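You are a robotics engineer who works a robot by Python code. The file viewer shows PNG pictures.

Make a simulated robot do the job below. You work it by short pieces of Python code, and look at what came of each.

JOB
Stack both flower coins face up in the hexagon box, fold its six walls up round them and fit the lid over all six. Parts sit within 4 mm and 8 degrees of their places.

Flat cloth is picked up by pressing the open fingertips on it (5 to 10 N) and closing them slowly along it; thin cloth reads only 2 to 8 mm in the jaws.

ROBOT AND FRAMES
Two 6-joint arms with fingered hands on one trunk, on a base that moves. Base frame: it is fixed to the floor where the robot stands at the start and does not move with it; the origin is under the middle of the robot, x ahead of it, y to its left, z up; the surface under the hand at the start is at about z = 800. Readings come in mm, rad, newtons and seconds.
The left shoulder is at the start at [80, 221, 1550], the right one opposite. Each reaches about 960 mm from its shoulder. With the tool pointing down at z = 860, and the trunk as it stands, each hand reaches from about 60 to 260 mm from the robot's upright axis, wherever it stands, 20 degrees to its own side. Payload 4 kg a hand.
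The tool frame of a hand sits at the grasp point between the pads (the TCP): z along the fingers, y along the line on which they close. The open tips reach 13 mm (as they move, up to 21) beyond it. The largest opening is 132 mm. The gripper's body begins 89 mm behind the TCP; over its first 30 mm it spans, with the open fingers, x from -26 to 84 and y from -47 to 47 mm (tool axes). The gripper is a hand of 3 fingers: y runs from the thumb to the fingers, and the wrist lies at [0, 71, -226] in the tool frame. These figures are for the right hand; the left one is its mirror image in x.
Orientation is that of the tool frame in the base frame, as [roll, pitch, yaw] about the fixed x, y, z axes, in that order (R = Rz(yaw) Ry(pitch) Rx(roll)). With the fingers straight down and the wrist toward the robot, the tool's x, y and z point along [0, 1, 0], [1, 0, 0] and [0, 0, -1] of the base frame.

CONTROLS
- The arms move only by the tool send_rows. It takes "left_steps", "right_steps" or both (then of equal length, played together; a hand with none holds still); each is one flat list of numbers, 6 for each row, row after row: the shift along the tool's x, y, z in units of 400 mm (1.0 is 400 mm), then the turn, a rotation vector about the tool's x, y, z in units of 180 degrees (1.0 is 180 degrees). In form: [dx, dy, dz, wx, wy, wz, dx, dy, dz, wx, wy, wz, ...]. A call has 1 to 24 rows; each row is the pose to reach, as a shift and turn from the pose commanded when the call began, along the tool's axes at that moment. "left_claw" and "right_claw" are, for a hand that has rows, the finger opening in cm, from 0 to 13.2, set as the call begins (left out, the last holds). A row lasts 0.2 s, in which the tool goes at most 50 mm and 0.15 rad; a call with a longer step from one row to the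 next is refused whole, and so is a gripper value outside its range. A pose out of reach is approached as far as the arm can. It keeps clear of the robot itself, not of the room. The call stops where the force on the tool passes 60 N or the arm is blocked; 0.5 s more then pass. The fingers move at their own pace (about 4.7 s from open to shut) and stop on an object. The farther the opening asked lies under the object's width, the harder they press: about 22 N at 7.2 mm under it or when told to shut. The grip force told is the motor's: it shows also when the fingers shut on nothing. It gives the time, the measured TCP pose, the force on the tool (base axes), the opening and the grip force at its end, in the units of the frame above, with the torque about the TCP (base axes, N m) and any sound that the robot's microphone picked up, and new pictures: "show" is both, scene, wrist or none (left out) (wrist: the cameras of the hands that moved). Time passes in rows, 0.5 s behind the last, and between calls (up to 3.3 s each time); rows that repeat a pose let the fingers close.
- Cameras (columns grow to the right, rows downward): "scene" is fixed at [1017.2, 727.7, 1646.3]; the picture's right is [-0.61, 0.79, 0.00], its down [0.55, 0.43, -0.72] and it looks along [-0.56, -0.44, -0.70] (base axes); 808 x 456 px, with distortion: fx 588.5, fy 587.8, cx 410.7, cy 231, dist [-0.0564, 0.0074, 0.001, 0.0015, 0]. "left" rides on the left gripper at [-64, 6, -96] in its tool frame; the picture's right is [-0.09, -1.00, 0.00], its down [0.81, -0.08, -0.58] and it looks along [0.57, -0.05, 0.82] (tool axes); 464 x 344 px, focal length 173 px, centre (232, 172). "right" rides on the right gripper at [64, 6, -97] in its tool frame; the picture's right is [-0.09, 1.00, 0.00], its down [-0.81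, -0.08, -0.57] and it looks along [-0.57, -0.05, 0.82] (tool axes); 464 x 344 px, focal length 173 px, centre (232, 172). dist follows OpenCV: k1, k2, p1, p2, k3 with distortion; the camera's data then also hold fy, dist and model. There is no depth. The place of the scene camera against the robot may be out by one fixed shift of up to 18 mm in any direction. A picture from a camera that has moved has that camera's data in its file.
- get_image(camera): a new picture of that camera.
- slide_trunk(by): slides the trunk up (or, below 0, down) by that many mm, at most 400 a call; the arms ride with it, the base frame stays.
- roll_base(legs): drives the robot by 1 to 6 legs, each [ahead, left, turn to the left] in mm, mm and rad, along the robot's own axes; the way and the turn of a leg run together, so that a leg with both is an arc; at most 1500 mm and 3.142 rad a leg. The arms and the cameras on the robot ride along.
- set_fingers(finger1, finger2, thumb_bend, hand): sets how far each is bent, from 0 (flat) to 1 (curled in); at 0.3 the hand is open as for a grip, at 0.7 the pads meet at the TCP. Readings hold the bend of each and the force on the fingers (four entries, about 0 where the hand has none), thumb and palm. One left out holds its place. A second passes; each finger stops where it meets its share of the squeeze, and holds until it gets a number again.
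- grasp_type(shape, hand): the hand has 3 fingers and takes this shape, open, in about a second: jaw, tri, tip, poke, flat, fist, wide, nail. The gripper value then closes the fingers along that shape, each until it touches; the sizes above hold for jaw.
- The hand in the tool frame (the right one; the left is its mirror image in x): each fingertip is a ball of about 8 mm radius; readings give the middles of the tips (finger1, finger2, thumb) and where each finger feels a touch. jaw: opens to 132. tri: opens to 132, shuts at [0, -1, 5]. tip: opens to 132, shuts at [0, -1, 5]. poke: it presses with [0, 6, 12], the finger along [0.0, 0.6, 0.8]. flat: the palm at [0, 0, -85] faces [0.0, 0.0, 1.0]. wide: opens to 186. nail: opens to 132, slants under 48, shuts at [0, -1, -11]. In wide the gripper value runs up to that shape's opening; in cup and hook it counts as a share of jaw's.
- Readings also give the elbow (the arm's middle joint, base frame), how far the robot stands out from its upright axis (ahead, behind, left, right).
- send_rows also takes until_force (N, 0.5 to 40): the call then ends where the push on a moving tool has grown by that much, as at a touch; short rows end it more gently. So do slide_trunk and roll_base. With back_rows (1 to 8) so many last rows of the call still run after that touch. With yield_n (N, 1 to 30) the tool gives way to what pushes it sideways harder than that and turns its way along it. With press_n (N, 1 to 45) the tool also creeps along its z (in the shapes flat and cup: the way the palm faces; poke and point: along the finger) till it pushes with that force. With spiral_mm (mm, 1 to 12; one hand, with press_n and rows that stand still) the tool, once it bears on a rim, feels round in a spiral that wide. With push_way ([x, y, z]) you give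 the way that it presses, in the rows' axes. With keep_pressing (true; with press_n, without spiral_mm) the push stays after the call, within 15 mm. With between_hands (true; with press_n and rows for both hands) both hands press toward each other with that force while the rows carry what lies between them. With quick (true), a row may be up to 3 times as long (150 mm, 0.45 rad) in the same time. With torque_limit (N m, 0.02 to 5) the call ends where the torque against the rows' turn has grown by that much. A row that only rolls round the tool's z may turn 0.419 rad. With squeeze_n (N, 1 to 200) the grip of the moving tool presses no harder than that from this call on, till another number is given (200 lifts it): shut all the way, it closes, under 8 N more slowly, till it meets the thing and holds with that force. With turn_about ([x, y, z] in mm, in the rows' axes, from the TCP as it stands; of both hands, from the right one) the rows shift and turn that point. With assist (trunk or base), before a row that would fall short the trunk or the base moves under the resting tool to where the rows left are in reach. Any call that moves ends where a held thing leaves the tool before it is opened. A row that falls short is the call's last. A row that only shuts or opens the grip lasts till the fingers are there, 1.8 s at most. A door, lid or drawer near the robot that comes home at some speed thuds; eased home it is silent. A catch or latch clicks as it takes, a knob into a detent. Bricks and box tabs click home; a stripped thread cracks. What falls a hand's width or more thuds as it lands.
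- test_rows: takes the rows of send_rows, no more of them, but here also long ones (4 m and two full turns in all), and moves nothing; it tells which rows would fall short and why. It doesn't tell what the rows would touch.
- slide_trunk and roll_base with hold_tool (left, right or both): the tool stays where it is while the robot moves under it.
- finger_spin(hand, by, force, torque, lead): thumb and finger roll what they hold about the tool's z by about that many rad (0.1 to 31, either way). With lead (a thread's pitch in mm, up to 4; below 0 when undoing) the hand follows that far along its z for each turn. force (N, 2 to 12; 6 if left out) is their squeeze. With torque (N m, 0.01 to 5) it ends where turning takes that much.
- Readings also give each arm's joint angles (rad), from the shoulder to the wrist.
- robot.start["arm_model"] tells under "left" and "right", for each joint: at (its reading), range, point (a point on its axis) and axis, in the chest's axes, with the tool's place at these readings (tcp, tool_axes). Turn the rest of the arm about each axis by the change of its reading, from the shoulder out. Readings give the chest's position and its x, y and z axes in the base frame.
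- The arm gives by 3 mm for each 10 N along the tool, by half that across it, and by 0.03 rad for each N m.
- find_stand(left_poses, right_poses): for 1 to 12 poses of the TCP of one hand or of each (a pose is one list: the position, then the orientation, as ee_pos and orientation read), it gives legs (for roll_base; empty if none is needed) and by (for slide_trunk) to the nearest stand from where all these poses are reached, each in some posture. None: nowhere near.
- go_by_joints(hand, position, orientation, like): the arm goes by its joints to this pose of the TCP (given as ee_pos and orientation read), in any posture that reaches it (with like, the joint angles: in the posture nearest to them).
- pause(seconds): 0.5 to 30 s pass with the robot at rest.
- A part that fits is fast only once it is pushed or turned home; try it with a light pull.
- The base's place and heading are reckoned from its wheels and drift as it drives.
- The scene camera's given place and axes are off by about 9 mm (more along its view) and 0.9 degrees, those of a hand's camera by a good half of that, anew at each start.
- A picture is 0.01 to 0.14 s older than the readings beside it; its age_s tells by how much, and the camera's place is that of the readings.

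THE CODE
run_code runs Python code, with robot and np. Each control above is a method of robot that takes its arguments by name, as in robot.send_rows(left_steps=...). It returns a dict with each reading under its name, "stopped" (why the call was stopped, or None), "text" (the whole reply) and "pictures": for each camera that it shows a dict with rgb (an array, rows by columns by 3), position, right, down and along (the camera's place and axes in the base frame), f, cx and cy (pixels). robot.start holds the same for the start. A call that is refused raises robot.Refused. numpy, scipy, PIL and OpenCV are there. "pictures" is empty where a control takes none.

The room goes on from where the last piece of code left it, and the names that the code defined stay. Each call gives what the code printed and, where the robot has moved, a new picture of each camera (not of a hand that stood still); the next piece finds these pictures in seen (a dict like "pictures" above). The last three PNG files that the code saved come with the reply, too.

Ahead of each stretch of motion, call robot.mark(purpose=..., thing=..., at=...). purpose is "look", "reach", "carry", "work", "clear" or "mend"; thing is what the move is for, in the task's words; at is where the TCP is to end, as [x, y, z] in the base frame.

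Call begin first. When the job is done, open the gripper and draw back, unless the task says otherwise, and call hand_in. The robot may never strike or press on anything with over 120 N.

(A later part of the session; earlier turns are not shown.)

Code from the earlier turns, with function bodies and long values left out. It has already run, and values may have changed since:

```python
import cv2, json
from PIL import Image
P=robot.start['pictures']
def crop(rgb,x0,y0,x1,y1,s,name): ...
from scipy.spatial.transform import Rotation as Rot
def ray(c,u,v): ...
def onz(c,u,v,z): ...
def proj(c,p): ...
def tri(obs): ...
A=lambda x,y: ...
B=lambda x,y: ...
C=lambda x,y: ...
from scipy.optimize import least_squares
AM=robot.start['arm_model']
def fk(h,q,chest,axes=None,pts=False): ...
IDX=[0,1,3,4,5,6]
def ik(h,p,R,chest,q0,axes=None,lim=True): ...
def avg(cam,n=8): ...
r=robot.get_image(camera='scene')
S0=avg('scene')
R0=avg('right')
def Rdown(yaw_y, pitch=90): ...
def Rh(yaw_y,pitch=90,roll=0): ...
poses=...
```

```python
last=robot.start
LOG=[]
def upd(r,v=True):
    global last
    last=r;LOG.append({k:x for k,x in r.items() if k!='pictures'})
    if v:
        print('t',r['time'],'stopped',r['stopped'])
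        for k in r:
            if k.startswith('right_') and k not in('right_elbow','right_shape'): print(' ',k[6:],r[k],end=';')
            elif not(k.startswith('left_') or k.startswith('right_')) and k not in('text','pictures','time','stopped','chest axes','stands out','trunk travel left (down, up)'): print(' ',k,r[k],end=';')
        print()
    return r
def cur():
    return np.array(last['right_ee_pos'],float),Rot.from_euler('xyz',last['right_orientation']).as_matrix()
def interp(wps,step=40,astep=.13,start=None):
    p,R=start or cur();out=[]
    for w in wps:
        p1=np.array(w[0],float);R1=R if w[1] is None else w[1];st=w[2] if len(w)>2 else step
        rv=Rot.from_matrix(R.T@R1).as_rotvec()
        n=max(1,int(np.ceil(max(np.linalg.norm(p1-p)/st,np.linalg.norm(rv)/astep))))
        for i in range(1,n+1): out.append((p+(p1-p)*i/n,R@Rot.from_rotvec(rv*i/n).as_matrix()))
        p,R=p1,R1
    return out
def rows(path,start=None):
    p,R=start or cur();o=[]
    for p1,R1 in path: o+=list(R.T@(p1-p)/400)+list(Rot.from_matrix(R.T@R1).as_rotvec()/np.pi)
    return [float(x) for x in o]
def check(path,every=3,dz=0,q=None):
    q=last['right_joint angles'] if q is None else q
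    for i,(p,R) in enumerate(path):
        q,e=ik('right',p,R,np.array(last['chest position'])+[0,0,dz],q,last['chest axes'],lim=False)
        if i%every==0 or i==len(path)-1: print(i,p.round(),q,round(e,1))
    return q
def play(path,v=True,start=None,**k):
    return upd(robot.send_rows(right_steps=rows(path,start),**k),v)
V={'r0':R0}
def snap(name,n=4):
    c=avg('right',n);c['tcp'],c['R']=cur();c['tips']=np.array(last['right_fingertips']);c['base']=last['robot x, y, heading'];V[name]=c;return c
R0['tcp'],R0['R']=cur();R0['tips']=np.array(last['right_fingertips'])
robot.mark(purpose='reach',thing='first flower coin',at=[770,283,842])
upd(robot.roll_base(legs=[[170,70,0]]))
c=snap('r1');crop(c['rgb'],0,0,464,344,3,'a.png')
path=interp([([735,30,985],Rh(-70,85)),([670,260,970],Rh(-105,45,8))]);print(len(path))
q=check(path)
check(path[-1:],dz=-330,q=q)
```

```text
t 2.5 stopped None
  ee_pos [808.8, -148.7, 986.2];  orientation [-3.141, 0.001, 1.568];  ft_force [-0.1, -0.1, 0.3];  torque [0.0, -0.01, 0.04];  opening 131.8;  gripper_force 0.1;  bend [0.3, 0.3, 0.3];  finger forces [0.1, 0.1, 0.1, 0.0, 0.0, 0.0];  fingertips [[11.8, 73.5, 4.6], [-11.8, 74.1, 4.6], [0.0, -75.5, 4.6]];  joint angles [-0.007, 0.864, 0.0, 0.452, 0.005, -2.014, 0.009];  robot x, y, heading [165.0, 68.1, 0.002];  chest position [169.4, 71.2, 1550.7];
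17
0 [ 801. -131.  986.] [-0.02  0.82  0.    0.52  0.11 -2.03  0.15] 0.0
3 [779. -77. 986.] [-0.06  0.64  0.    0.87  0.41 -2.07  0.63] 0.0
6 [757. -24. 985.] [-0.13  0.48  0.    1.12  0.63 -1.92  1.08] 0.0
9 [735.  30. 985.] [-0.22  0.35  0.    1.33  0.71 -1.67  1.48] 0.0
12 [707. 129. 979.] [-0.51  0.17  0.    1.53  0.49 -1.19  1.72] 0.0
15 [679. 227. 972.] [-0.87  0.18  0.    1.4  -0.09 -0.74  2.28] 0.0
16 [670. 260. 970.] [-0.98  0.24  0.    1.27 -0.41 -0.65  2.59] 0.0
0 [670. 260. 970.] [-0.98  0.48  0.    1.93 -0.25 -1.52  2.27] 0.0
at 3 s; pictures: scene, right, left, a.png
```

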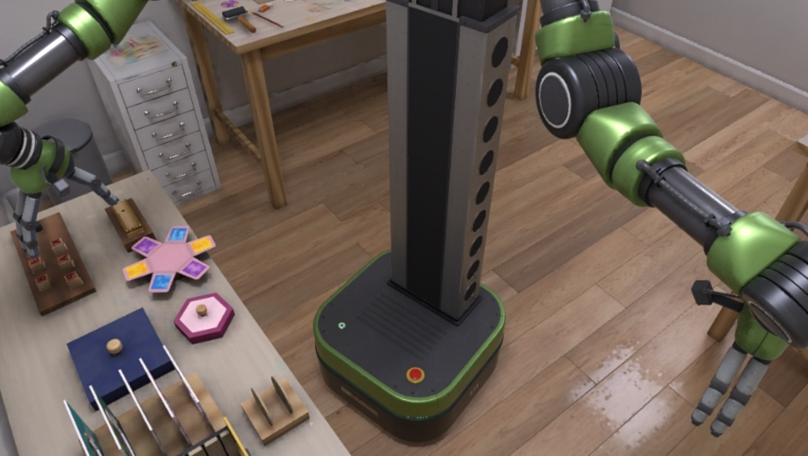

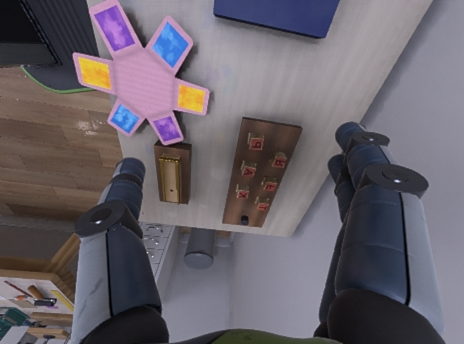

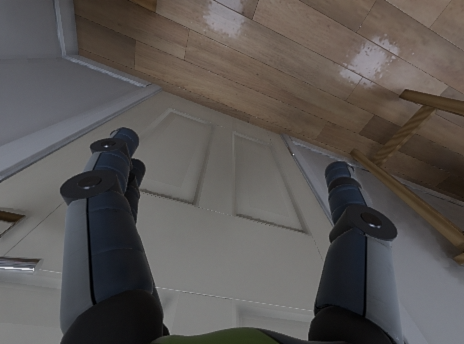

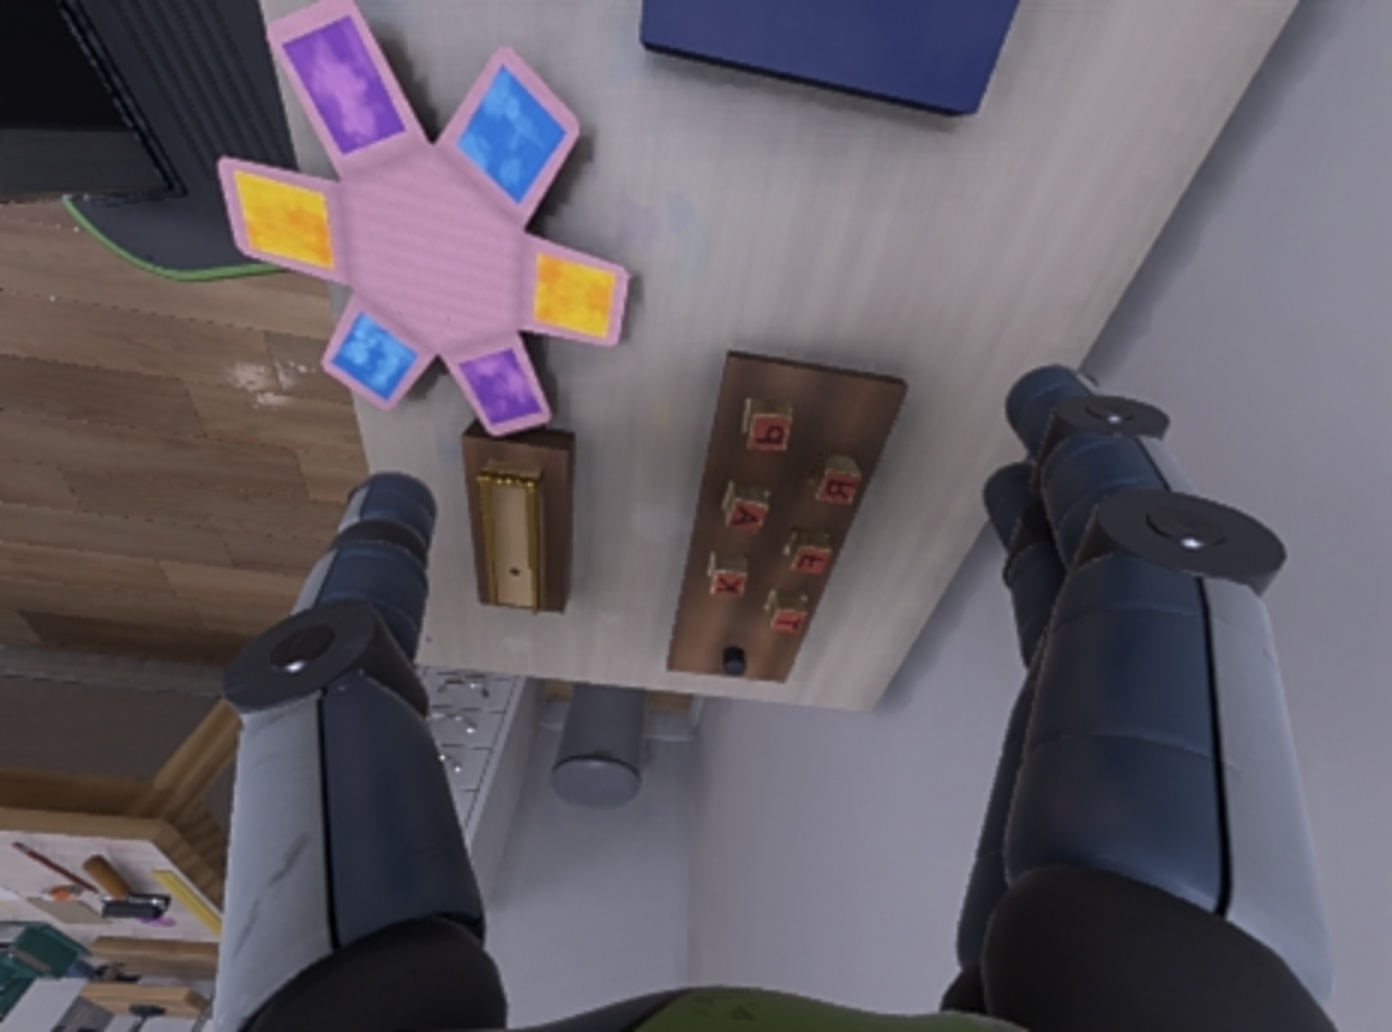

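```python
path=interp([([745,10,985],Rh(-62,75)),([660,290,950],Rh(-105,45,8))],step=45,astep=.14);print(len(path))
q=check(path,2)
t=robot.test_rows(right_steps=rows(path));print(t['text'])
```

```text
15
0 [ 801. -129.  986.] [-0.02  0.79  0.    0.58  0.13 -2.05  0.16] 0.0
2 [785. -89. 986.] [-0.03  0.63  0.    0.89  0.38 -2.07  0.49] 0.0
4 [769. -50. 985.] [-0.07  0.49  0.    1.12  0.59 -1.98  0.81] 0.0
6 [753. -10. 985.] [-0.12  0.35  0.    1.31  0.71 -1.8   1.09] 0.0
8 [733.  50. 980.] [-0.26  0.21  0.    1.48  0.71 -1.51  1.32] 0.0
10 [709. 130. 970.] [-0.51  0.13  0.    1.53  0.54 -1.12  1.56] 0.0
12 [684. 210. 960.] [-0.79  0.15  0.    1.42  0.16 -0.77  1.99] 0.0
14 [660. 290. 950.] [-1.03  0.31  0.    1.11 -0.53 -0.6   2.74] 0.0
right hand would fall short: row 1, 2, 3, 4, 5, 6, 7, 8, 9, 10, 11, 12, 13, 14 (row 1: joint 5 at its end (1 is at the shoulder); short by 17.0 mm and 0.105 rad; another posture of the arm reaches the last pose; with assist the robot looks for a place from which the rows are in reach)
right fingertips at the last pose, as now bent (base frame): [[658.0, 216.0, 963.0], [640.0, 217.0, 946.0], [672.0, 363.0, 941.0]]
at 3 s; pictures: scene
```

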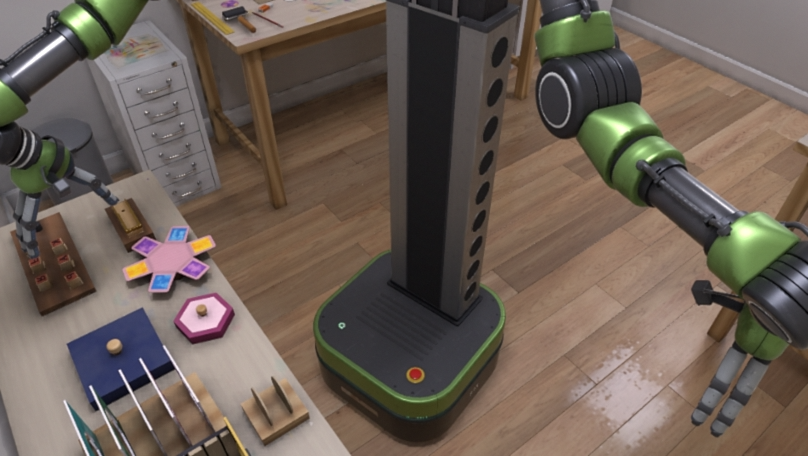

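```python
def jpath(q1,n,p1=None,R1=None):
    q0=np.array(last['right_joint angles']);ch=np.array(last['chest position']);ax=last['chest axes']
    p0,R0_=cur();pf,Rf=fk('right',q0,ch,ax);dp=p0-pf;dr=Rot.from_matrix(R0_@Rf.T).as_rotvec()
    S=np.linspace(0,1,201);F=[fk('right',q0+(np.array(q1)-q0)*s,ch,ax) for s in S]
    c=[0]
    for a,b in zip(F[:-1],F[1:]): c.append(c[-1]+max(np.linalg.norm(a[0]-b[0])/45,Rot.from_matrix(a[1].T@b[1]).magnitude()/.135))
    n=max(n,int(np.ceil(c[-1])));out=[]
    for i in range(1,n+1):
        s=np.interp(c[-1]*i/n,c,S);p,R=fk('right',q0+(np.array(q1)-q0)*s,ch,ax)
        out.append((p+dp*(1-s),Rot.from_rotvec(dr*(1-s)).as_matrix()@Rot.from_matrix(R).as_matrix()))
    return out
q1,e=ik('right',np.array([665,300,965.]),Rh(-105,45,8),np.array(last['chest position']),q,last['chest axes'])
path=jpath(q1,8);print(q1,len(path))
for p,R in path[::2]:print(p.round(),R[:,2])
t=robot.test_rows(right_steps=rows(path));print(t['text'])
print('cards',[onz(S0,164,346,z) for z in (900,950)],[onz(S0,222,418,z) for z in (900,950)])
```

```text
[-1.03  0.34  0.    1.12 -0.5  -0.63  2.71] 19
[ 820. -138.  977.] [ 0.07 -0.1  -0.99]
[ 840. -112.  966.] [ 0.22 -0.28 -0.93]
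[853. -78. 964.] [ 0.36 -0.42 -0.83]
[858. -36. 967.] [ 0.48 -0.51 -0.71]
[850.  12. 971.] [ 0.55 -0.57 -0.61]
[831.  66. 975.] [ 0.6  -0.58 -0.55]
[802. 122. 974.] [ 0.64 -0.56 -0.53]
[764. 181. 971.] [ 0.66 -0.48 -0.57]
[719. 241. 967.] [ 0.68 -0.36 -0.64]
[665. 300. 965.] [ 0.68 -0.18 -0.71]
every row is in reach
right fingertips at the last pose, as now bent (base frame): [[663.0, 226.0, 978.0], [645.0, 227.0, 961.0], [677.0, 373.0, 956.0]]
cards [array([844.85, 114.62, 900.  ]), array([856.4 , 155.69, 950.  ])] [array([866.54, 279.29, 900.  ]), array([876.64, 309.33, 950.  ])]
at 3 s; pictures: scene
```

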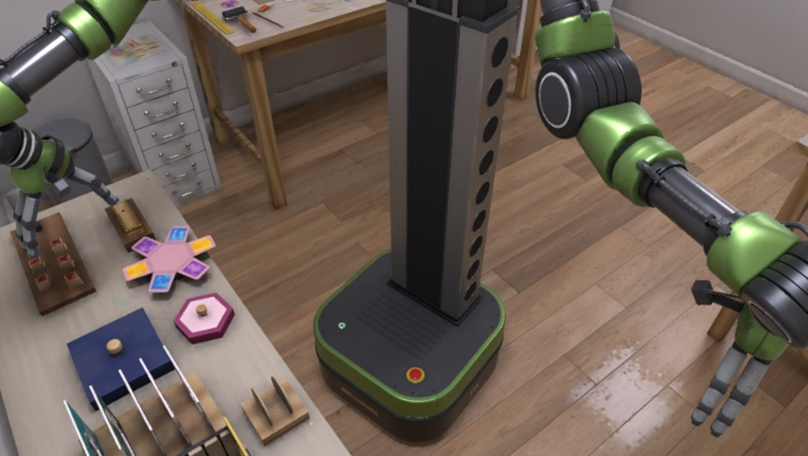

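```python
p0,_=cur();pe=path[-1][0]
path2=[]
for p,R in path:
    s=(p[1]-p0[1])/(pe[1]-p0[1]);pp=p.copy();pp[0]=p0[0]+(pe[0]-p0[0])*s**.9;path2.append((pp,R))
check(path2,2)
for p,R in path2[::3]:print('thumb',(p-75*R[:,1]).round(),'fing',(p+75*R[:,1]).round())
t=robot.test_rows(right_steps=rows(path2));print(t['text'])
if t['text'].startswith('every row'):
    robot.mark(purpose='reach',thing='first flower coin',at=[770,283,842])
    play(path2,right_claw=8.6)
    c=snap('r2');crop(c['rgb'],0,0,464,344,3,'a.png')
```

```text
0 [ 804. -138.  977.] [-0.06  0.76  0.    0.64 -0.02 -2.02  0.14] 0.0
2 [ 794. -112.  966.] [-0.17  0.58  0.    0.93 -0.07 -1.98  0.4 ] 0.0
4 [782. -78. 964.] [-0.29  0.45  0.    1.1  -0.12 -1.87  0.69] 0.0
6 [767. -36. 967.] [-0.43  0.36  0.    1.2  -0.17 -1.73  0.99] 0.0
8 [752.  12. 971.] [-0.57  0.32  0.    1.24 -0.23 -1.57  1.3 ] 0.0
10 [735.  66. 975.] [-0.7   0.3   0.    1.25 -0.29 -1.39  1.62] 0.0
12 [717. 122. 974.] [-0.82  0.3   0.    1.22 -0.36 -1.21  1.93] 0.0
14 [700. 181. 971.] [-0.91  0.31  0.    1.19 -0.43 -1.02  2.22] 0.0
16 [682. 241. 967.] [-0.99  0.32  0.    1.15 -0.48 -0.83  2.49] 0.0
18 [665. 300. 965.] [-1.03  0.34  0.    1.12 -0.5  -0.63  2.71] 0.0
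thumb [ 729. -135.  971.] fing [ 879. -142.  983.]
thumb [719. -84. 936.] fing [ 857. -108.  992.]
thumb [715. -16. 917.] fing [ 820.  -57. 1016.]
thumb [715.  71. 912.] fing [ 771.    6. 1035.]
thumb [713. 172. 918.] fing [ 722.   73. 1031.]
thumb [701. 276. 934.] fing [ 681.  146. 1005.]
thumb [677. 374. 958.] fing [653. 226. 972.]
right hand would fall short: row 1, 2, 3, 4, 5, 6, 7, 8, 9 (row 1: joint 5 at its end (1 is at the shoulder); short by 11.0 mm and 0.105 rad; another posture of the arm reaches the last pose; with assist the robot looks for a place from which the rows are in reach)
right fingertips at the last pose, as now bent (base frame): [[663.0, 226.0, 978.0], [645.0, 227.0, 961.0], [677.0, 373.0, 956.0]]
at 3 s; pictures: scene
```

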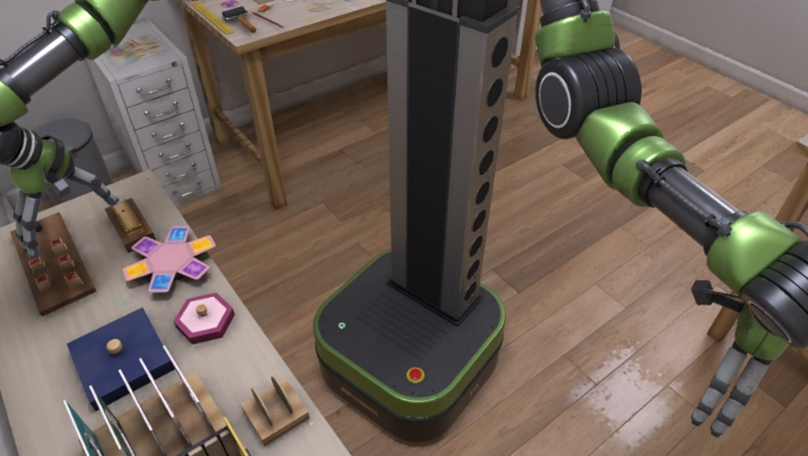

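```python
path3=[]
for i,((p,R),(pp,_)) in enumerate(zip(path,path2)):
    w=np.clip((i-1)/10,0,1);w=w*w*(3-2*w);path3.append((p*(1-w)+pp*w,R))
check(path3,2)
t=robot.test_rows(right_steps=rows(path3));print(t['text'])
if t['text'].startswith('every row'):
    robot.mark(purpose='reach',thing='first flower coin',at=[770,283,842])
    play(path3,right_claw=8.6)
    c=snap('r2');crop(c['rgb'],0,0,464,344,3,'a.png')
```

```text
0 [ 820. -138.  977.] [-0.06  0.89  0.    0.37 -0.02 -1.89  0.14] 0.0
2 [ 839. -112.  966.] [-0.16  0.81  0.    0.5  -0.07 -1.79  0.4 ] 0.0
4 [838. -78. 964.] [-0.27  0.67  0.    0.73 -0.12 -1.72  0.68] 0.0
6 [813. -36. 967.] [-0.4   0.51  0.    0.98 -0.17 -1.65  0.97] 0.0
8 [773.  12. 971.] [-0.55  0.37  0.    1.16 -0.23 -1.54  1.29] 0.0
10 [738.  66. 975.] [-0.7   0.3   0.    1.24 -0.29 -1.39  1.62] 0.0
12 [717. 122. 974.] [-0.82  0.3   0.    1.22 -0.36 -1.21  1.93] 0.0
14 [700. 181. 971.] [-0.91  0.31  0.    1.19 -0.43 -1.02  2.22] 0.0
16 [682. 241. 967.] [-0.99  0.32  0.    1.15 -0.48 -0.83  2.49] 0.0
18 [665. 300. 965.] [-1.03  0.34  0.    1.12 -0.5  -0.63  2.71] 0.0
every row is in reach
right fingertips at the last pose, as now bent (base frame): [[663.0, 226.0, 978.0], [645.0, 227.0, 961.0], [677.0, 373.0, 956.0]]
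t 7.6 stopped None
  ee_pos [660.5, 296.7, 964.9];  orientation [2.996, -0.771, -0.062];  ft_force [0.4, -0.6, 0.1];  torque [0.01, 0.01, -0.01];  opening 86.2;  gripper_force 0.0;  bend [0.44, 0.44, 0.44];  finger forces [0.0, 0.0, 0.1, 0.0, 0.0, 0.0];  fingertips [[11.9, 50.9, 5.0], [-11.8, 51.2, 5.2], [-0.1, -51.6, 4.8]];  joint angles [-1.038, 0.314, 0.0, 1.157, -0.497, -0.649, 2.707];  right joints allow a turn about the tool's z of [0.0, -2.094];  robot x, y, heading [164.9, 68.1, 0.002];  chest position [169.5, 72.3, 1550.7];
at 8 s; pictures: scene, right, a.png
```

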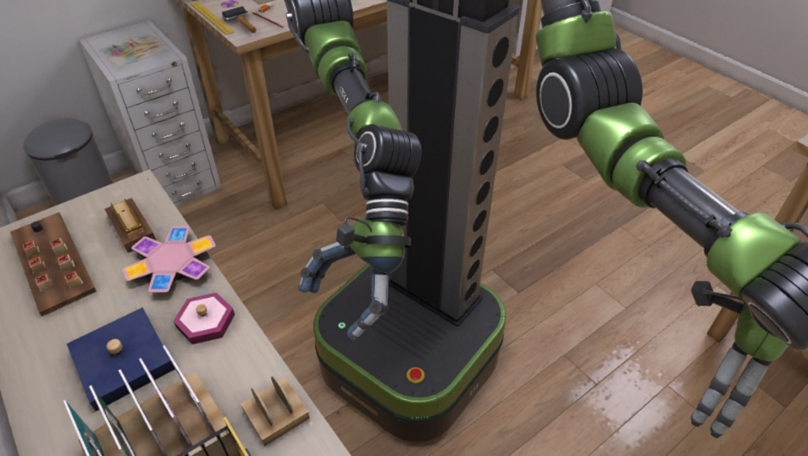

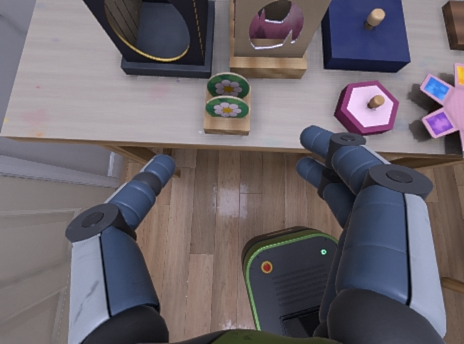

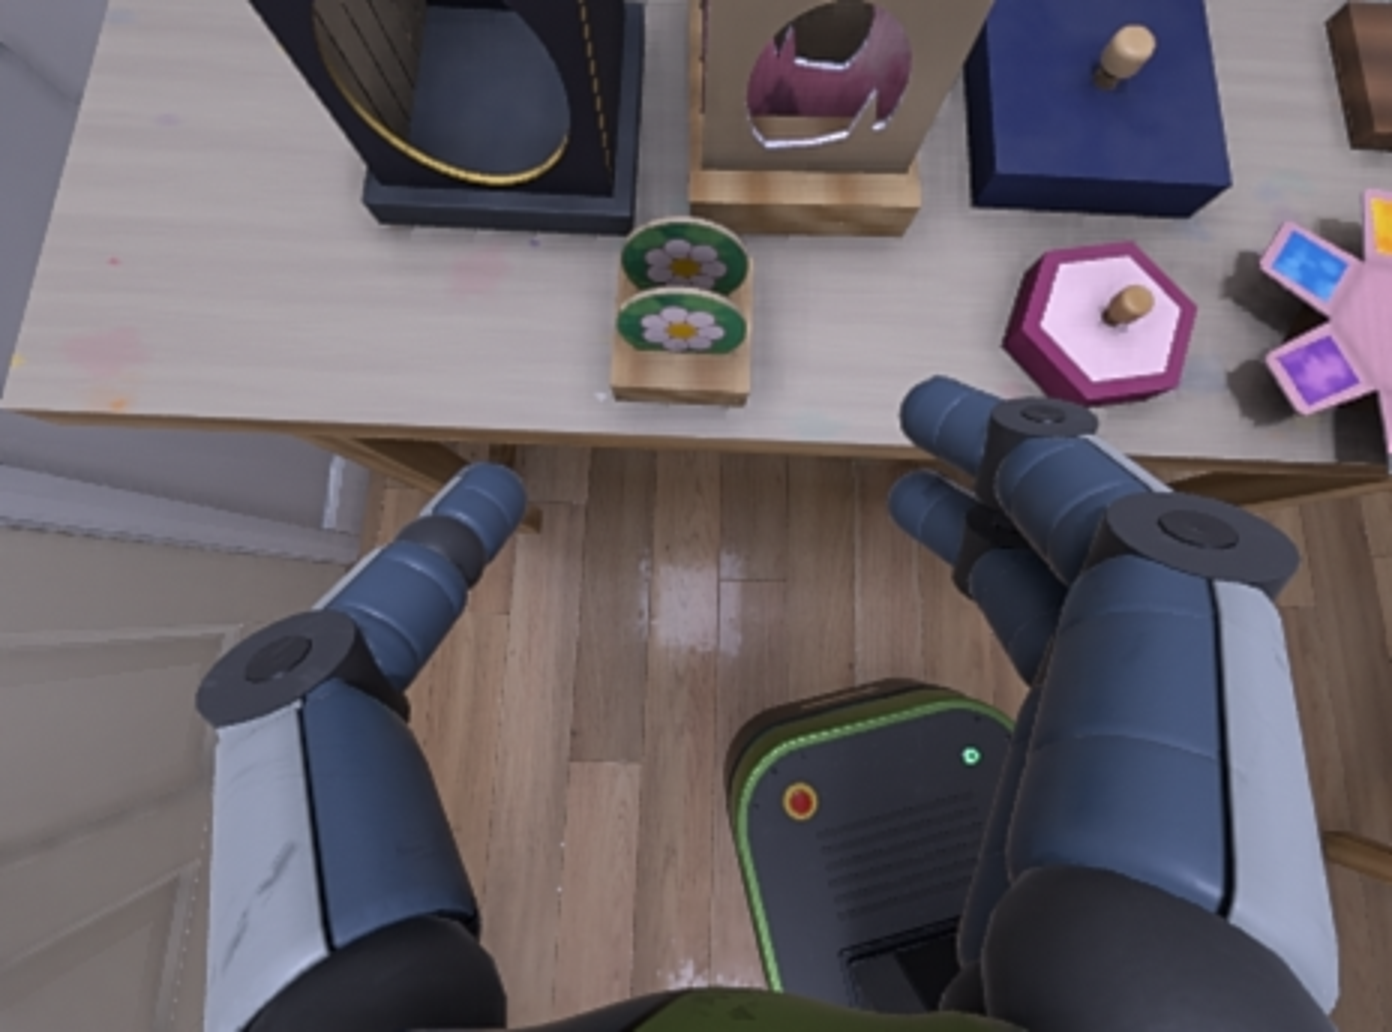

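```python
robot.mark(purpose='reach',thing='first flower coin',at=[770,283,842])
upd(robot.slide_trunk(by=-330,hold_tool='right'))
c=snap('r3')
path=interp([([712,299,852],Rh(-105,4,9))],step=25,astep=.11)
check(path,2)
t=robot.test_rows(right_steps=rows(path));print(t['text'])
if t['text'].startswith('every row'):
    play(path)
    c=snap('r4');crop(c['rgb'],0,0,464,344,3,'a.png')
```

```text
t 13.0 stopped None
  ee_pos [660.9, 296.4, 965.3];  orientation [2.996, -0.771, -0.062];  ft_force [0.5, 0.1, -0.9];  torque [0.0, 0.0, 0.01];  opening 86.2;  gripper_force 0.0;  bend [0.44, 0.44, 0.44];  finger forces [0.0, 0.0, 0.1, 0.1, 0.1, 0.1];  fingertips [[11.9, 50.9, 5.0], [-11.8, 51.2, 5.2], [-0.1, -51.6, 4.8]];  joint angles [-1.037, 0.529, 0.0, 1.84, -0.293, -1.489, 2.323];  robot x, y, heading [164.9, 68.1, 0.002];  chest position [168.4, 72.5, 1220.8];
0 [668. 297. 949.] [-1.05  0.48  0.    1.8  -0.37 -1.37  2.31] 0.0
2 [683. 298. 917.] [-1.08  0.39  0.    1.72 -0.55 -1.13  2.32] 0.0
4 [697. 298. 884.] [-1.09  0.33  0.    1.57 -0.8  -0.89  2.43] 0.0
6 [712. 299. 852.] [-1.09  0.32  0.    1.36 -1.18 -0.7   2.69] 0.0
every row is in reach
right fingertips at the last pose, as now bent (base frame): [[706.0, 253.0, 871.0], [704.0, 250.0, 847.0], [729.0, 350.0, 844.0]]
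t 14.9 stopped None
  ee_pos [714.1, 301.2, 852.0];  orientation [1.961, -1.405, 0.927];  ft_force [-0.1, 0.3, -0.3];  torque [-0.02, -0.01, 0.01];  opening 86.2;  gripper_force 0.1;  bend [0.44, 0.44, 0.44];  finger forces [0.0, 0.1, 0.0, 0.0, 0.0, 0.1];  fingertips [[11.9, 50.9, 5.0], [-11.8, 51.2, 5.2], [-0.1, -51.6, 4.8]];  joint angles [-1.089, 0.321, 0.0, 1.368, -1.192, -0.698, 2.697];  right joints allow a turn about the tool's z of [0.175, -2.793];  robot x, y, heading [164.9, 68.1, 0.002];  chest position [168.2, 72.3, 1220.9];
at 15 s; pictures: scene, right, left, a.png
```

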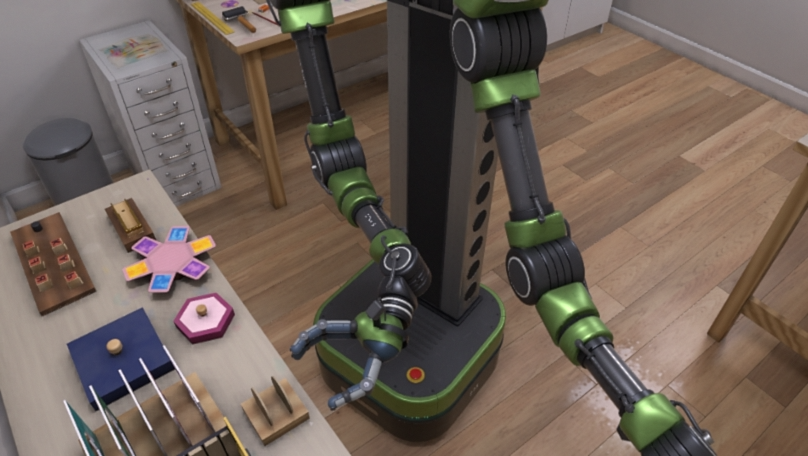

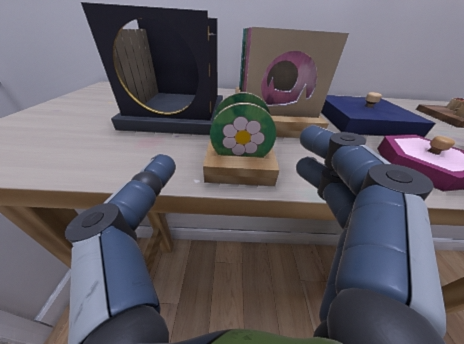

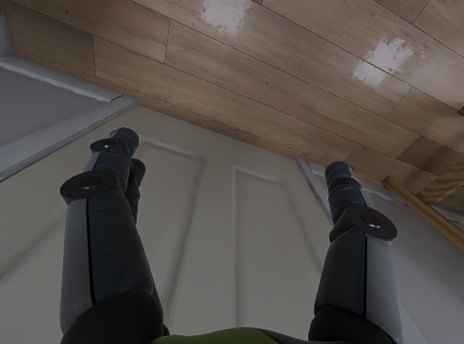

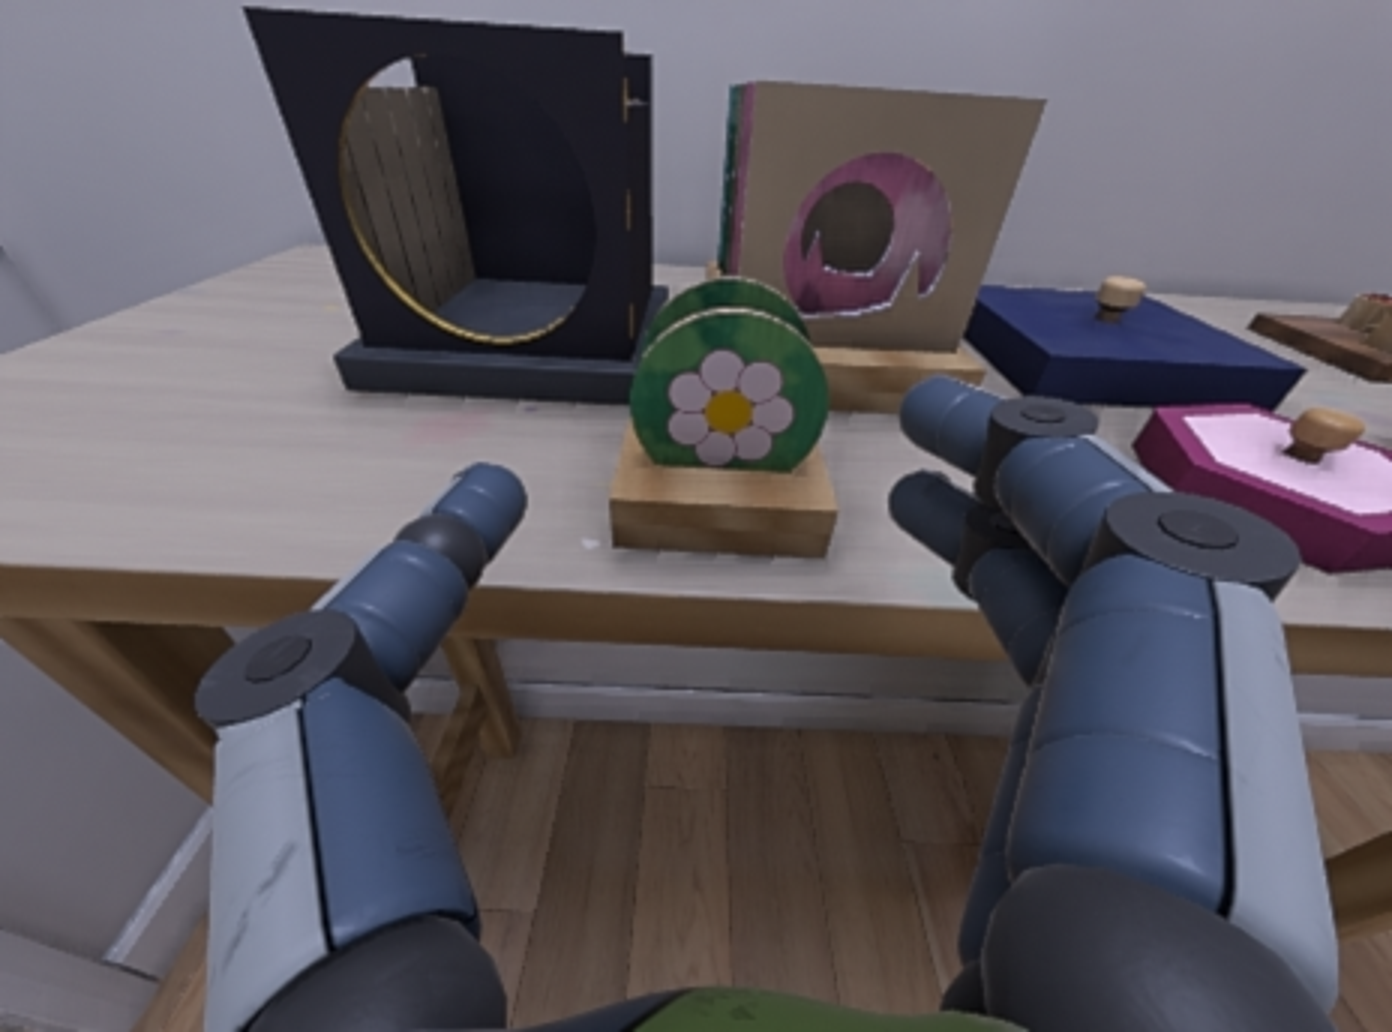

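```python
S4=avg('scene',4);S4['tcp'],S4['R']=cur();S4['tips']=np.array(last['right_fingertips'])
crop(V['r4']['rgb'],140,80,350,200,7,'a.png')
crop(V['r3']['rgb'],190,55,464,160,6,'b.png')
crop(S4['rgb'],230,310,400,456,7,'c.png')
for k in V:
    c=V[k];print(k,c['R'].T@(c['position']-c['tcp']),(c['R'].T@np.stack([c['right'],c['down'],c['along']],1)).T.ravel().round(4).tolist())
```

```text
r0 [ 62.2    4.86 -97.34] [-0.092, 0.9958, -0.0015, -0.8151, -0.0763, -0.5742, -0.5718, -0.0516, 0.8188]
r1 [ 64.22   5.36 -95.77] [-0.0945, 0.9955, 0.0028, -0.8139, -0.0757, -0.5759, -0.5732, -0.0567, 0.8174]
r2 [ 64.47   3.52 -96.12] [-0.0924, 0.9957, -0.0011, -0.8136, -0.0761, -0.5765, -0.5741, -0.0523, 0.817]
r3 [ 64.4    3.42 -96.06] [-0.092, 0.9957, -0.0012, -0.8139, -0.0758, -0.5761, -0.5737, -0.0521, 0.8174]
r4 [ 64.31   5.15 -98.58] [-0.0935, 0.9956, -0.0021, -0.8134, -0.0775, -0.5764, -0.574, -0.0522, 0.8172]
at 15 s; pictures: a.png, b.png, c.png
```

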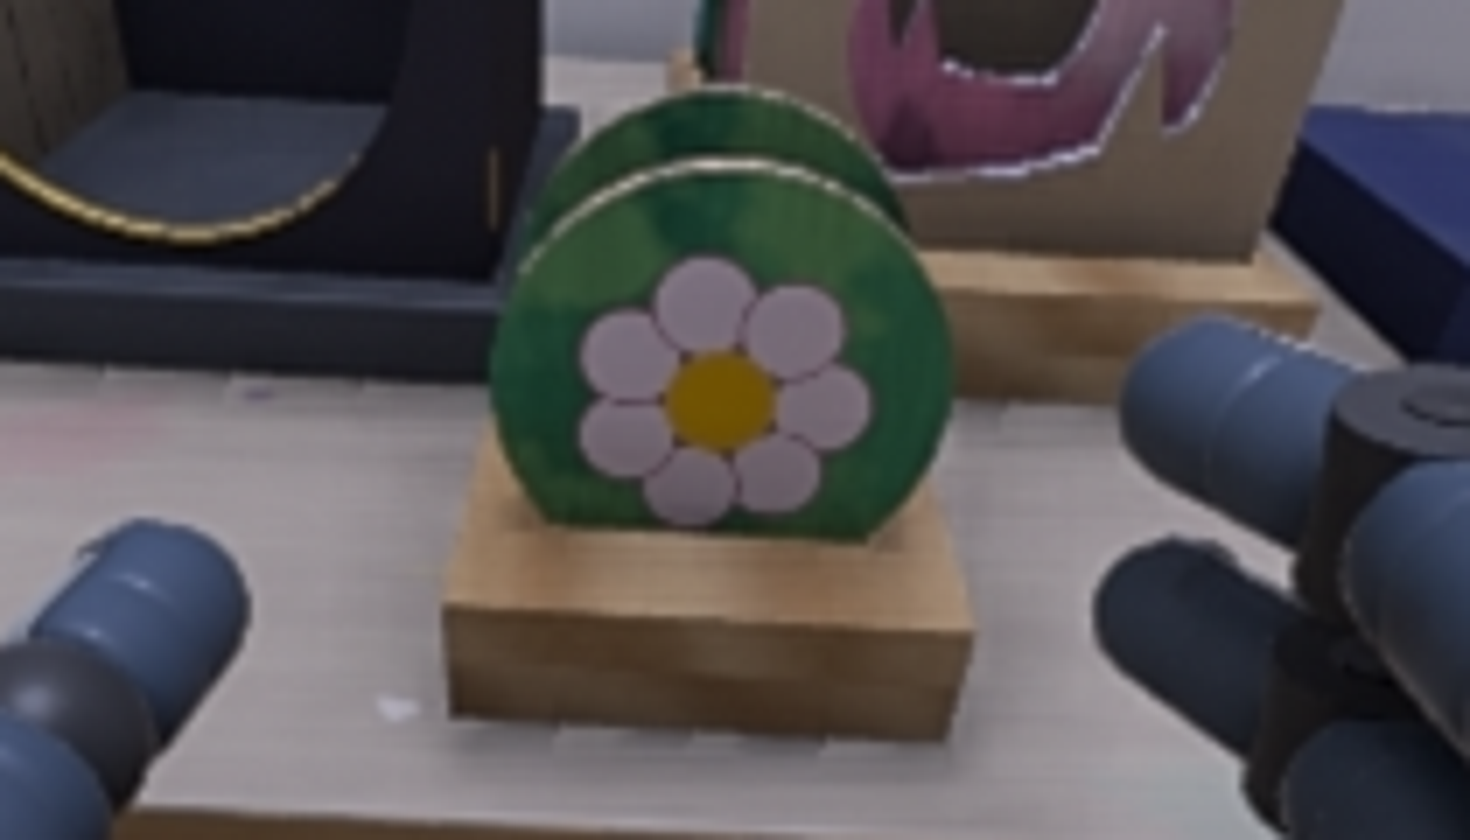

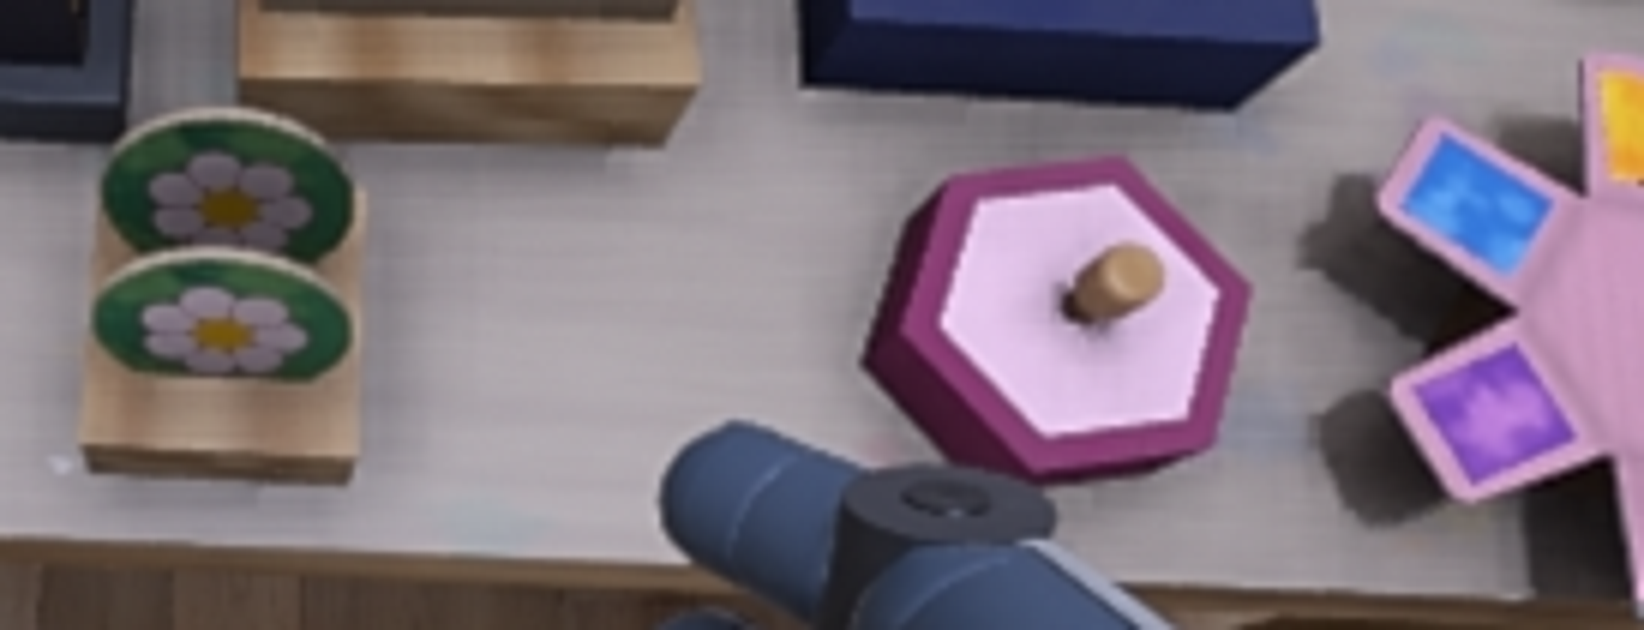

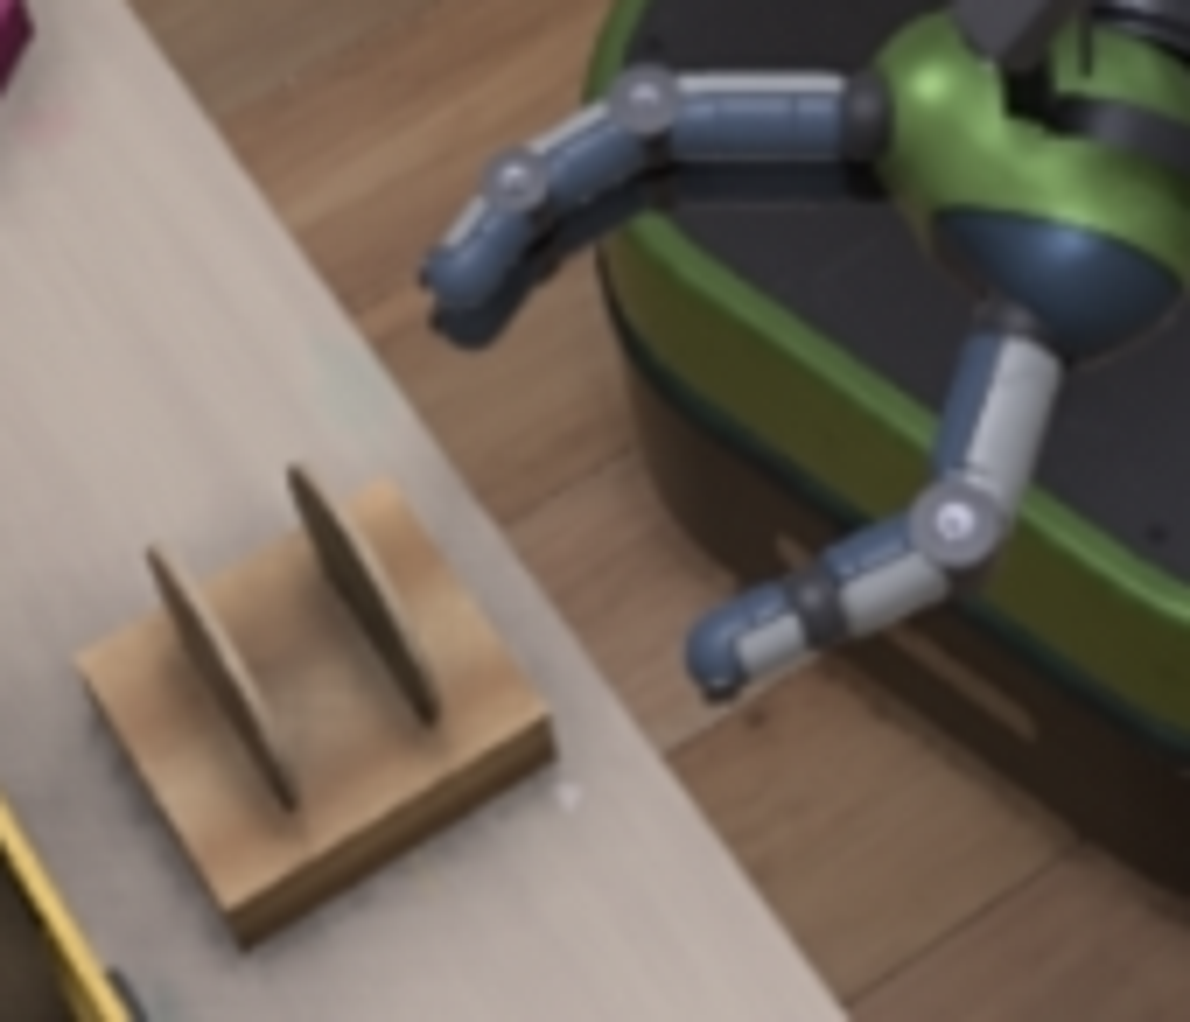

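```python
def Z(x0,y0,s): return lambda x,y:(x0+(x+.5)/s-.5,y0+(y+.5)/s-.5)
OBS=[]
def add(view,z,d):
    for k,p in d.items(): OBS.append((view,k,z(*p)))
add('r4',Z(140,80,7),dict(ws=(398,708),rnlt=(441,604),rnrt=(974,631),rnlb=(450,716),rnrb=(947,741),c1=(721,402),ps=(258,393),wnrt=(1318,303)))
add('r4',Z(0,0,3),dict(bnlt=(1047,358),bnrt=(1305,368),knl=(335,356),knlb=(346,388)))
add('r3',Z(0,0,3),dict(ps=(535,242),knl=(363,203),knlb=(380,223)))
add('r3',Z(190,55,6),dict(ws=(60,464),rnlt=(80,444),rnrt=(356,458),rnlb=(90,472),rnrb=(348,485),c1=(224,333),l4=(977,200),l5=(1116,184),l0=(1219,292),l1=(1186,420),l2=(1046,437),l3=(939,321),bnlt=(851,19),bnrt=(1320,42),wnrt=(701,86),
  B1=(1449,131),B2=(1553,207),B3=(1510,276),B4=(1402,206),P1=(1412,389),P2=(1516,342),P3=(1577,438),P4=(1477,486)))
add('S',Z(230,310,7),dict(ws=(568,796),rnlt=(549,711),rnlb=(555,756),rnrt=(389,477)))
add('S',A,dict(l0=(540,674),l1=(688,640),l2=(759,714),l3=(704,828),l4=(555,857),l5=(477,777),bnrt=(256,704),B1=(305,597),B2=(337,508),B3=(433,505),B4=(401,595),P1=(577,521),P2=(490,479),P3=(561,419),P4=(645,461),hole=(139,124),Q1=(274,291),Q2=(206,345),Q3=(284,384),Q4=(351,327),Y1=(151,479),Y2=(179,535),Y3=(294,479),Y4=(267,427)))
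add('r1',Z(0,0,3),dict(B1=(567,130),B2=(520,205),B3=(456,143),B4=(503,63),P1=(349,14),P2=(406,130),P3=(343,156),P4=(282,45),hole=(515,572),Q1=(494,423),Q2=(541,410),Q3=(513,348),Q4=(459,364),Y1=(607,337),Y2=(615,276),Y3=(537,252),Y4=(533,320)))
add('r0',C,dict(hole=(424,608),Q1=(462,338),Q2=(553,308),Q3=(543,183),Q4=(444,215),Y1=(708,163),Y2=(768,28),Y4=(599,124)))
TIP=[('S',S4['tcp']+S4['R']@np.array(t),Z(230,310,7)(*p)) for t,p in [([12,51,5],(462,272)),([-12,51,5],(470,313)),([0,-51.6,4.6],(722,655))]]
TIPH=[(np.array(t),Z(140,80,7)(*p)) for t,p in [([12,51,5],(1215,403)),([-12,51,5],(1170,608)),([0,-51.6,4.6],(168,600))]]
CAMP=np.array([64,5.6,-97.]);CAMR=Rot.from_matrix(np.array([[-0.0927,0.9957,-0.0006],[-0.814,-0.0763,-0.5758],[-0.5734,-0.053,0.8176]]).T).as_matrix()
def vpose(c):
    Rc=Rot.from_matrix(np.stack([c['right'],c['down'],c['along']],1)).as_matrix()
    R2=Rc@CAMR.T;R=Rot.from_matrix([R2,c['R']]).mean().as_matrix()
    return (c['position']-R@CAMP+c['tcp'])/2,R
def mk(c,p,Rc):
    d=dict(c);d['position']=p;d['right'],d['down'],d['along']=Rc.T;return d
def BA():
    global CAM,PT,HC,TP
    views=sorted({o[0] for o in OBS}-{'S'});names=sorted({o[1] for o in OBS if sum(x[1]==o[1] for x in OBS)>1})
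    vp={v:vpose(V[v]) for v in views};RS=Rot.from_matrix(np.stack([S0['right'],S0['down'],S0['along']],1)).as_matrix()
    def cams(x):
        hp=CAMP+x[:3];hR=Rot.from_rotvec(x[3:6]).as_matrix()@CAMR
        cs={'S':mk(S0,S0['position']+x[6:9],Rot.from_rotvec(x[9:12]).as_matrix()@RS),'H':mk(R0,hp,hR)};tp={}
        for i,v in enumerate(views):
            e=x[12+6*i:18+6*i];p=vp[v][0]+e[:3];R=Rot.from_rotvec(e[3:]).as_matrix()@vp[v][1];cs[v]=mk(V[v],p+R@hp,R@hR);tp[v]=(p,R)
        return cs,(hp,hR),tp
    n0=12+6*len(views);cs=cams(np.zeros(n0))[0]
    X0=np.concatenate([tri([(cs[v],*uv) for v,k,uv in OBS if k==n])[0] for n in names])
    byv={v:([names.index(k) for w,k,uv in OBS if w==v and k in names],np.array([uv for w,k,uv in OBS if w==v and k in names])) for v in views+['S']}
    def f(x):
        cs=cams(x)[0];X=x[n0:].reshape(-1,3)
        r=[((proj(cs[v],X[i])-uv)/.4).ravel() for v,(i,uv) in byv.items()]
        r+=[(proj(cs['S'],p)[0]-uv)/1. for _,p,uv in TIP]+[(proj(cs['H'],p)[0]-uv)/1. for p,uv in TIPH]
        r+=[x[:3]/3,x[3:6]/.006,x[6:9]/12,x[9:12]/.012]
        for i,v in enumerate(views):
            e=x[12+6*i:18+6*i];r+=[e[:3]/(np.array([4,4,.8]) if v=='r0' else .7),e[3:]/(np.array([.002,.002,.006]) if v=='r0' else .002)]
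        return np.concatenate(r)
    s=least_squares(f,np.r_[np.zeros(n0),X0],loss='soft_l1',f_scale=2,x_scale='jac')
    CAM,HC,TP=cams(s.x);PT=dict(zip(names,s.x[n0:].reshape(-1,3)))
    sd=np.sqrt(np.diag(np.linalg.inv(s.jac.T@s.jac)))
    print('hand',s.x[:3],np.degrees(s.x[3:6]),'sd',sd[:3],np.degrees(sd[3:6]),'scene',s.x[6:9],np.degrees(s.x[9:12]),'rms',np.sqrt(np.mean(s.fun**2)))
    for i,v in enumerate(views):print(v,s.x[12+6*i:15+6*i],TP[v][0])
    for v,(i,uv) in byv.items():
        e=np.linalg.norm(proj(CAM[v],s.x[n0:].reshape(-1,3)[i])-uv,axis=1);print(v,[(names[a],round(b,1)) for a,b in zip(i,e) if b>.8],end=' ')
    print('tips',[proj(CAM['S'],p)[0]-uv for _,p,uv in TIP],[proj(CAM['H'],p)[0]-uv for p,uv in TIPH])
BA()
for k,p in PT.items():print(k,p,end='; ')
```

```text
hand [-1.46 -1.36 -1.82] [ 0.17 -0.23  0.37] sd [0.74 0.54 0.75] [0.13 0.23 0.15] scene [ -0.78 -15.7   -4.19] [ 0.26  0.13 -0.46] rms 0.4973009098230388
r0 [ 1.2 -2.5 -0.3] [ 644.27 -217.45  985.54]
r1 [0.16 0.01 0.6 ] [ 808.73 -148.58  986.19]
r3 [ 0.25  0.27 -0.34] [661.77 297.62 964.65]
r4 [-0.02 -0.34 -0.07] [713.37 301.27 852.08]
r0 [] r1 [] r3 [] r4 [] S [] tips [array([-0.58,  0.3 ]), array([-0.05,  0.93]), array([-0.67, -0.39])] [array([-0.34, -0.86]), array([0.45, 0.85]), array([-0.46,  0.1 ])]
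B1 [761.09 -75.2  826.42]; B2 [733.62 -98.62 824.37]; B3 [715.17 -74.62 826.  ]; B4 [742.13 -52.78 825.98]; P1 [690.55 -33.85 825.61]; P2 [696.9  -68.53 825.8 ]; P3 [666.98 -73.96 824.99]; P4 [661.19 -39.3  825.48]; Q1 [ 688.49 -198.12  823.32]; Q2 [ 717.69 -191.73  826.09]; Q3 [ 712.13 -158.03  824.62]; Q4 [ 682.42 -163.14  824.32]; Y1 [ 760.99 -157.88  823.48]; Y2 [ 770.12 -129.56  825.23]; Y3 [ 736.69 -116.67  827.8 ]; Y4 [ 726.71 -145.55  825.69]; bnlt [833.17  78.86 822.61]; bnrt [795.21 -50.83 826.06]; c1 [766.51 278.54 841.89]; hole [ 672.85 -295.84  833.19]; knl [891.6  429.66 817.76]; knlb [891.7  429.98 801.87]; l0 [732.16  -2.14 816.71]; l1 [697.34  25.61 820.16]; l2 [701.78  63.09 817.67]; l3 [739.5   84.06 820.63]; l4 [772.64  58.74 819.28]; l5 [768.9   17.4  819.29]; ps [863.74 345.04 798.73]; rnlb [756.27 319.17 799.75]; rnlt [755.82 319.58 820.46]; rnrb [736.37 249.1  799.95]; rnrt [736.24 249.77 820.72]; wnrt [819.85 129.73 824.81]; ws [761.08 326.68 798.19];
at 15 s; pictures: none, as the robot has not moved
```

```python
def overlay(c,polys,x0,y0,x1,y1,s,name=None,pts=()):
    im=np.array(Image.fromarray(c['rgb'][y0:y1,x0:x1]).resize(((x1-x0)*s,(y1-y0)*s),Image.BICUBIC))
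    for pl in polys:
        uv=(proj(c,np.array(pl))-[x0,y0]+.5)*s-.5
        cv2.polylines(im,[np.round(uv*8).astype(np.int32)],True,(255,0,0),1,cv2.LINE_AA,3)
    for p in pts:
        uv=(proj(c,p)[0]-[x0,y0]+.5)*s-.5;cv2.circle(im,tuple(int(a) for a in uv.round()),3,(0,255,0),-1)
    if name:Image.fromarray(im).save(name)
    return im
def circ(c,a,b,r,n=48): t=np.linspace(0,2*np.pi,n,endpoint=False);return c+r*(np.outer(np.cos(t),a)+np.outer(np.sin(t),b))
def onpl(c,uv,p,n): o,d=ray(c,*uv);return o+d*((p-o)@n)/(d@n)
an=np.radians(-15.6);N=np.array([np.cos(an),np.sin(an),0]);T=np.array([-N[1],N[0],0]);UP=np.array([0,0,1.])
c1=PT['c1'];c2=onz(CAM['r3'],*Z(190,55,6)(230,209),c1[2]);print(c2,(c2-c1)@N,(c2-c1)@T)
for p in [(491,370),(954,370),(725,168),(548,523),(866,541),(560,235),(880,222)]:
    q=onpl(CAM['r4'],Z(140,80,7)(*p),c1,N);print(q,np.linalg.norm(q-c1))
pl=[circ(c+N*d,T,UP,32) for c in (c1,c2) for d in (0,3)]
overlay(CAM['r4'],pl,195,80,295,190,8,'a.png');overlay(CAM['r3'],pl,195,60,265,145,10,'b.png');overlay(CAM['S'],pl,230,365,320,450,10,'c.png')
```

```text
[798.76 269.46 841.89] 33.50752056744713 -0.0770216576017684
[775.05 309.11 844.75] 31.870491847655362
[758.17 248.67 848.63] 31.73814649272331
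[767.16 280.86 873.39] 31.587861400011775
[772.94 301.59 820.41] 32.15807475199141
[760.12 255.64 820.27] 32.13725761938607
[772.55 300.19 863.93] 31.474275984260377
[761.79 261.62 867.95] 31.42922522521702
at 15 s; pictures: a.png, b.png, c.png
```

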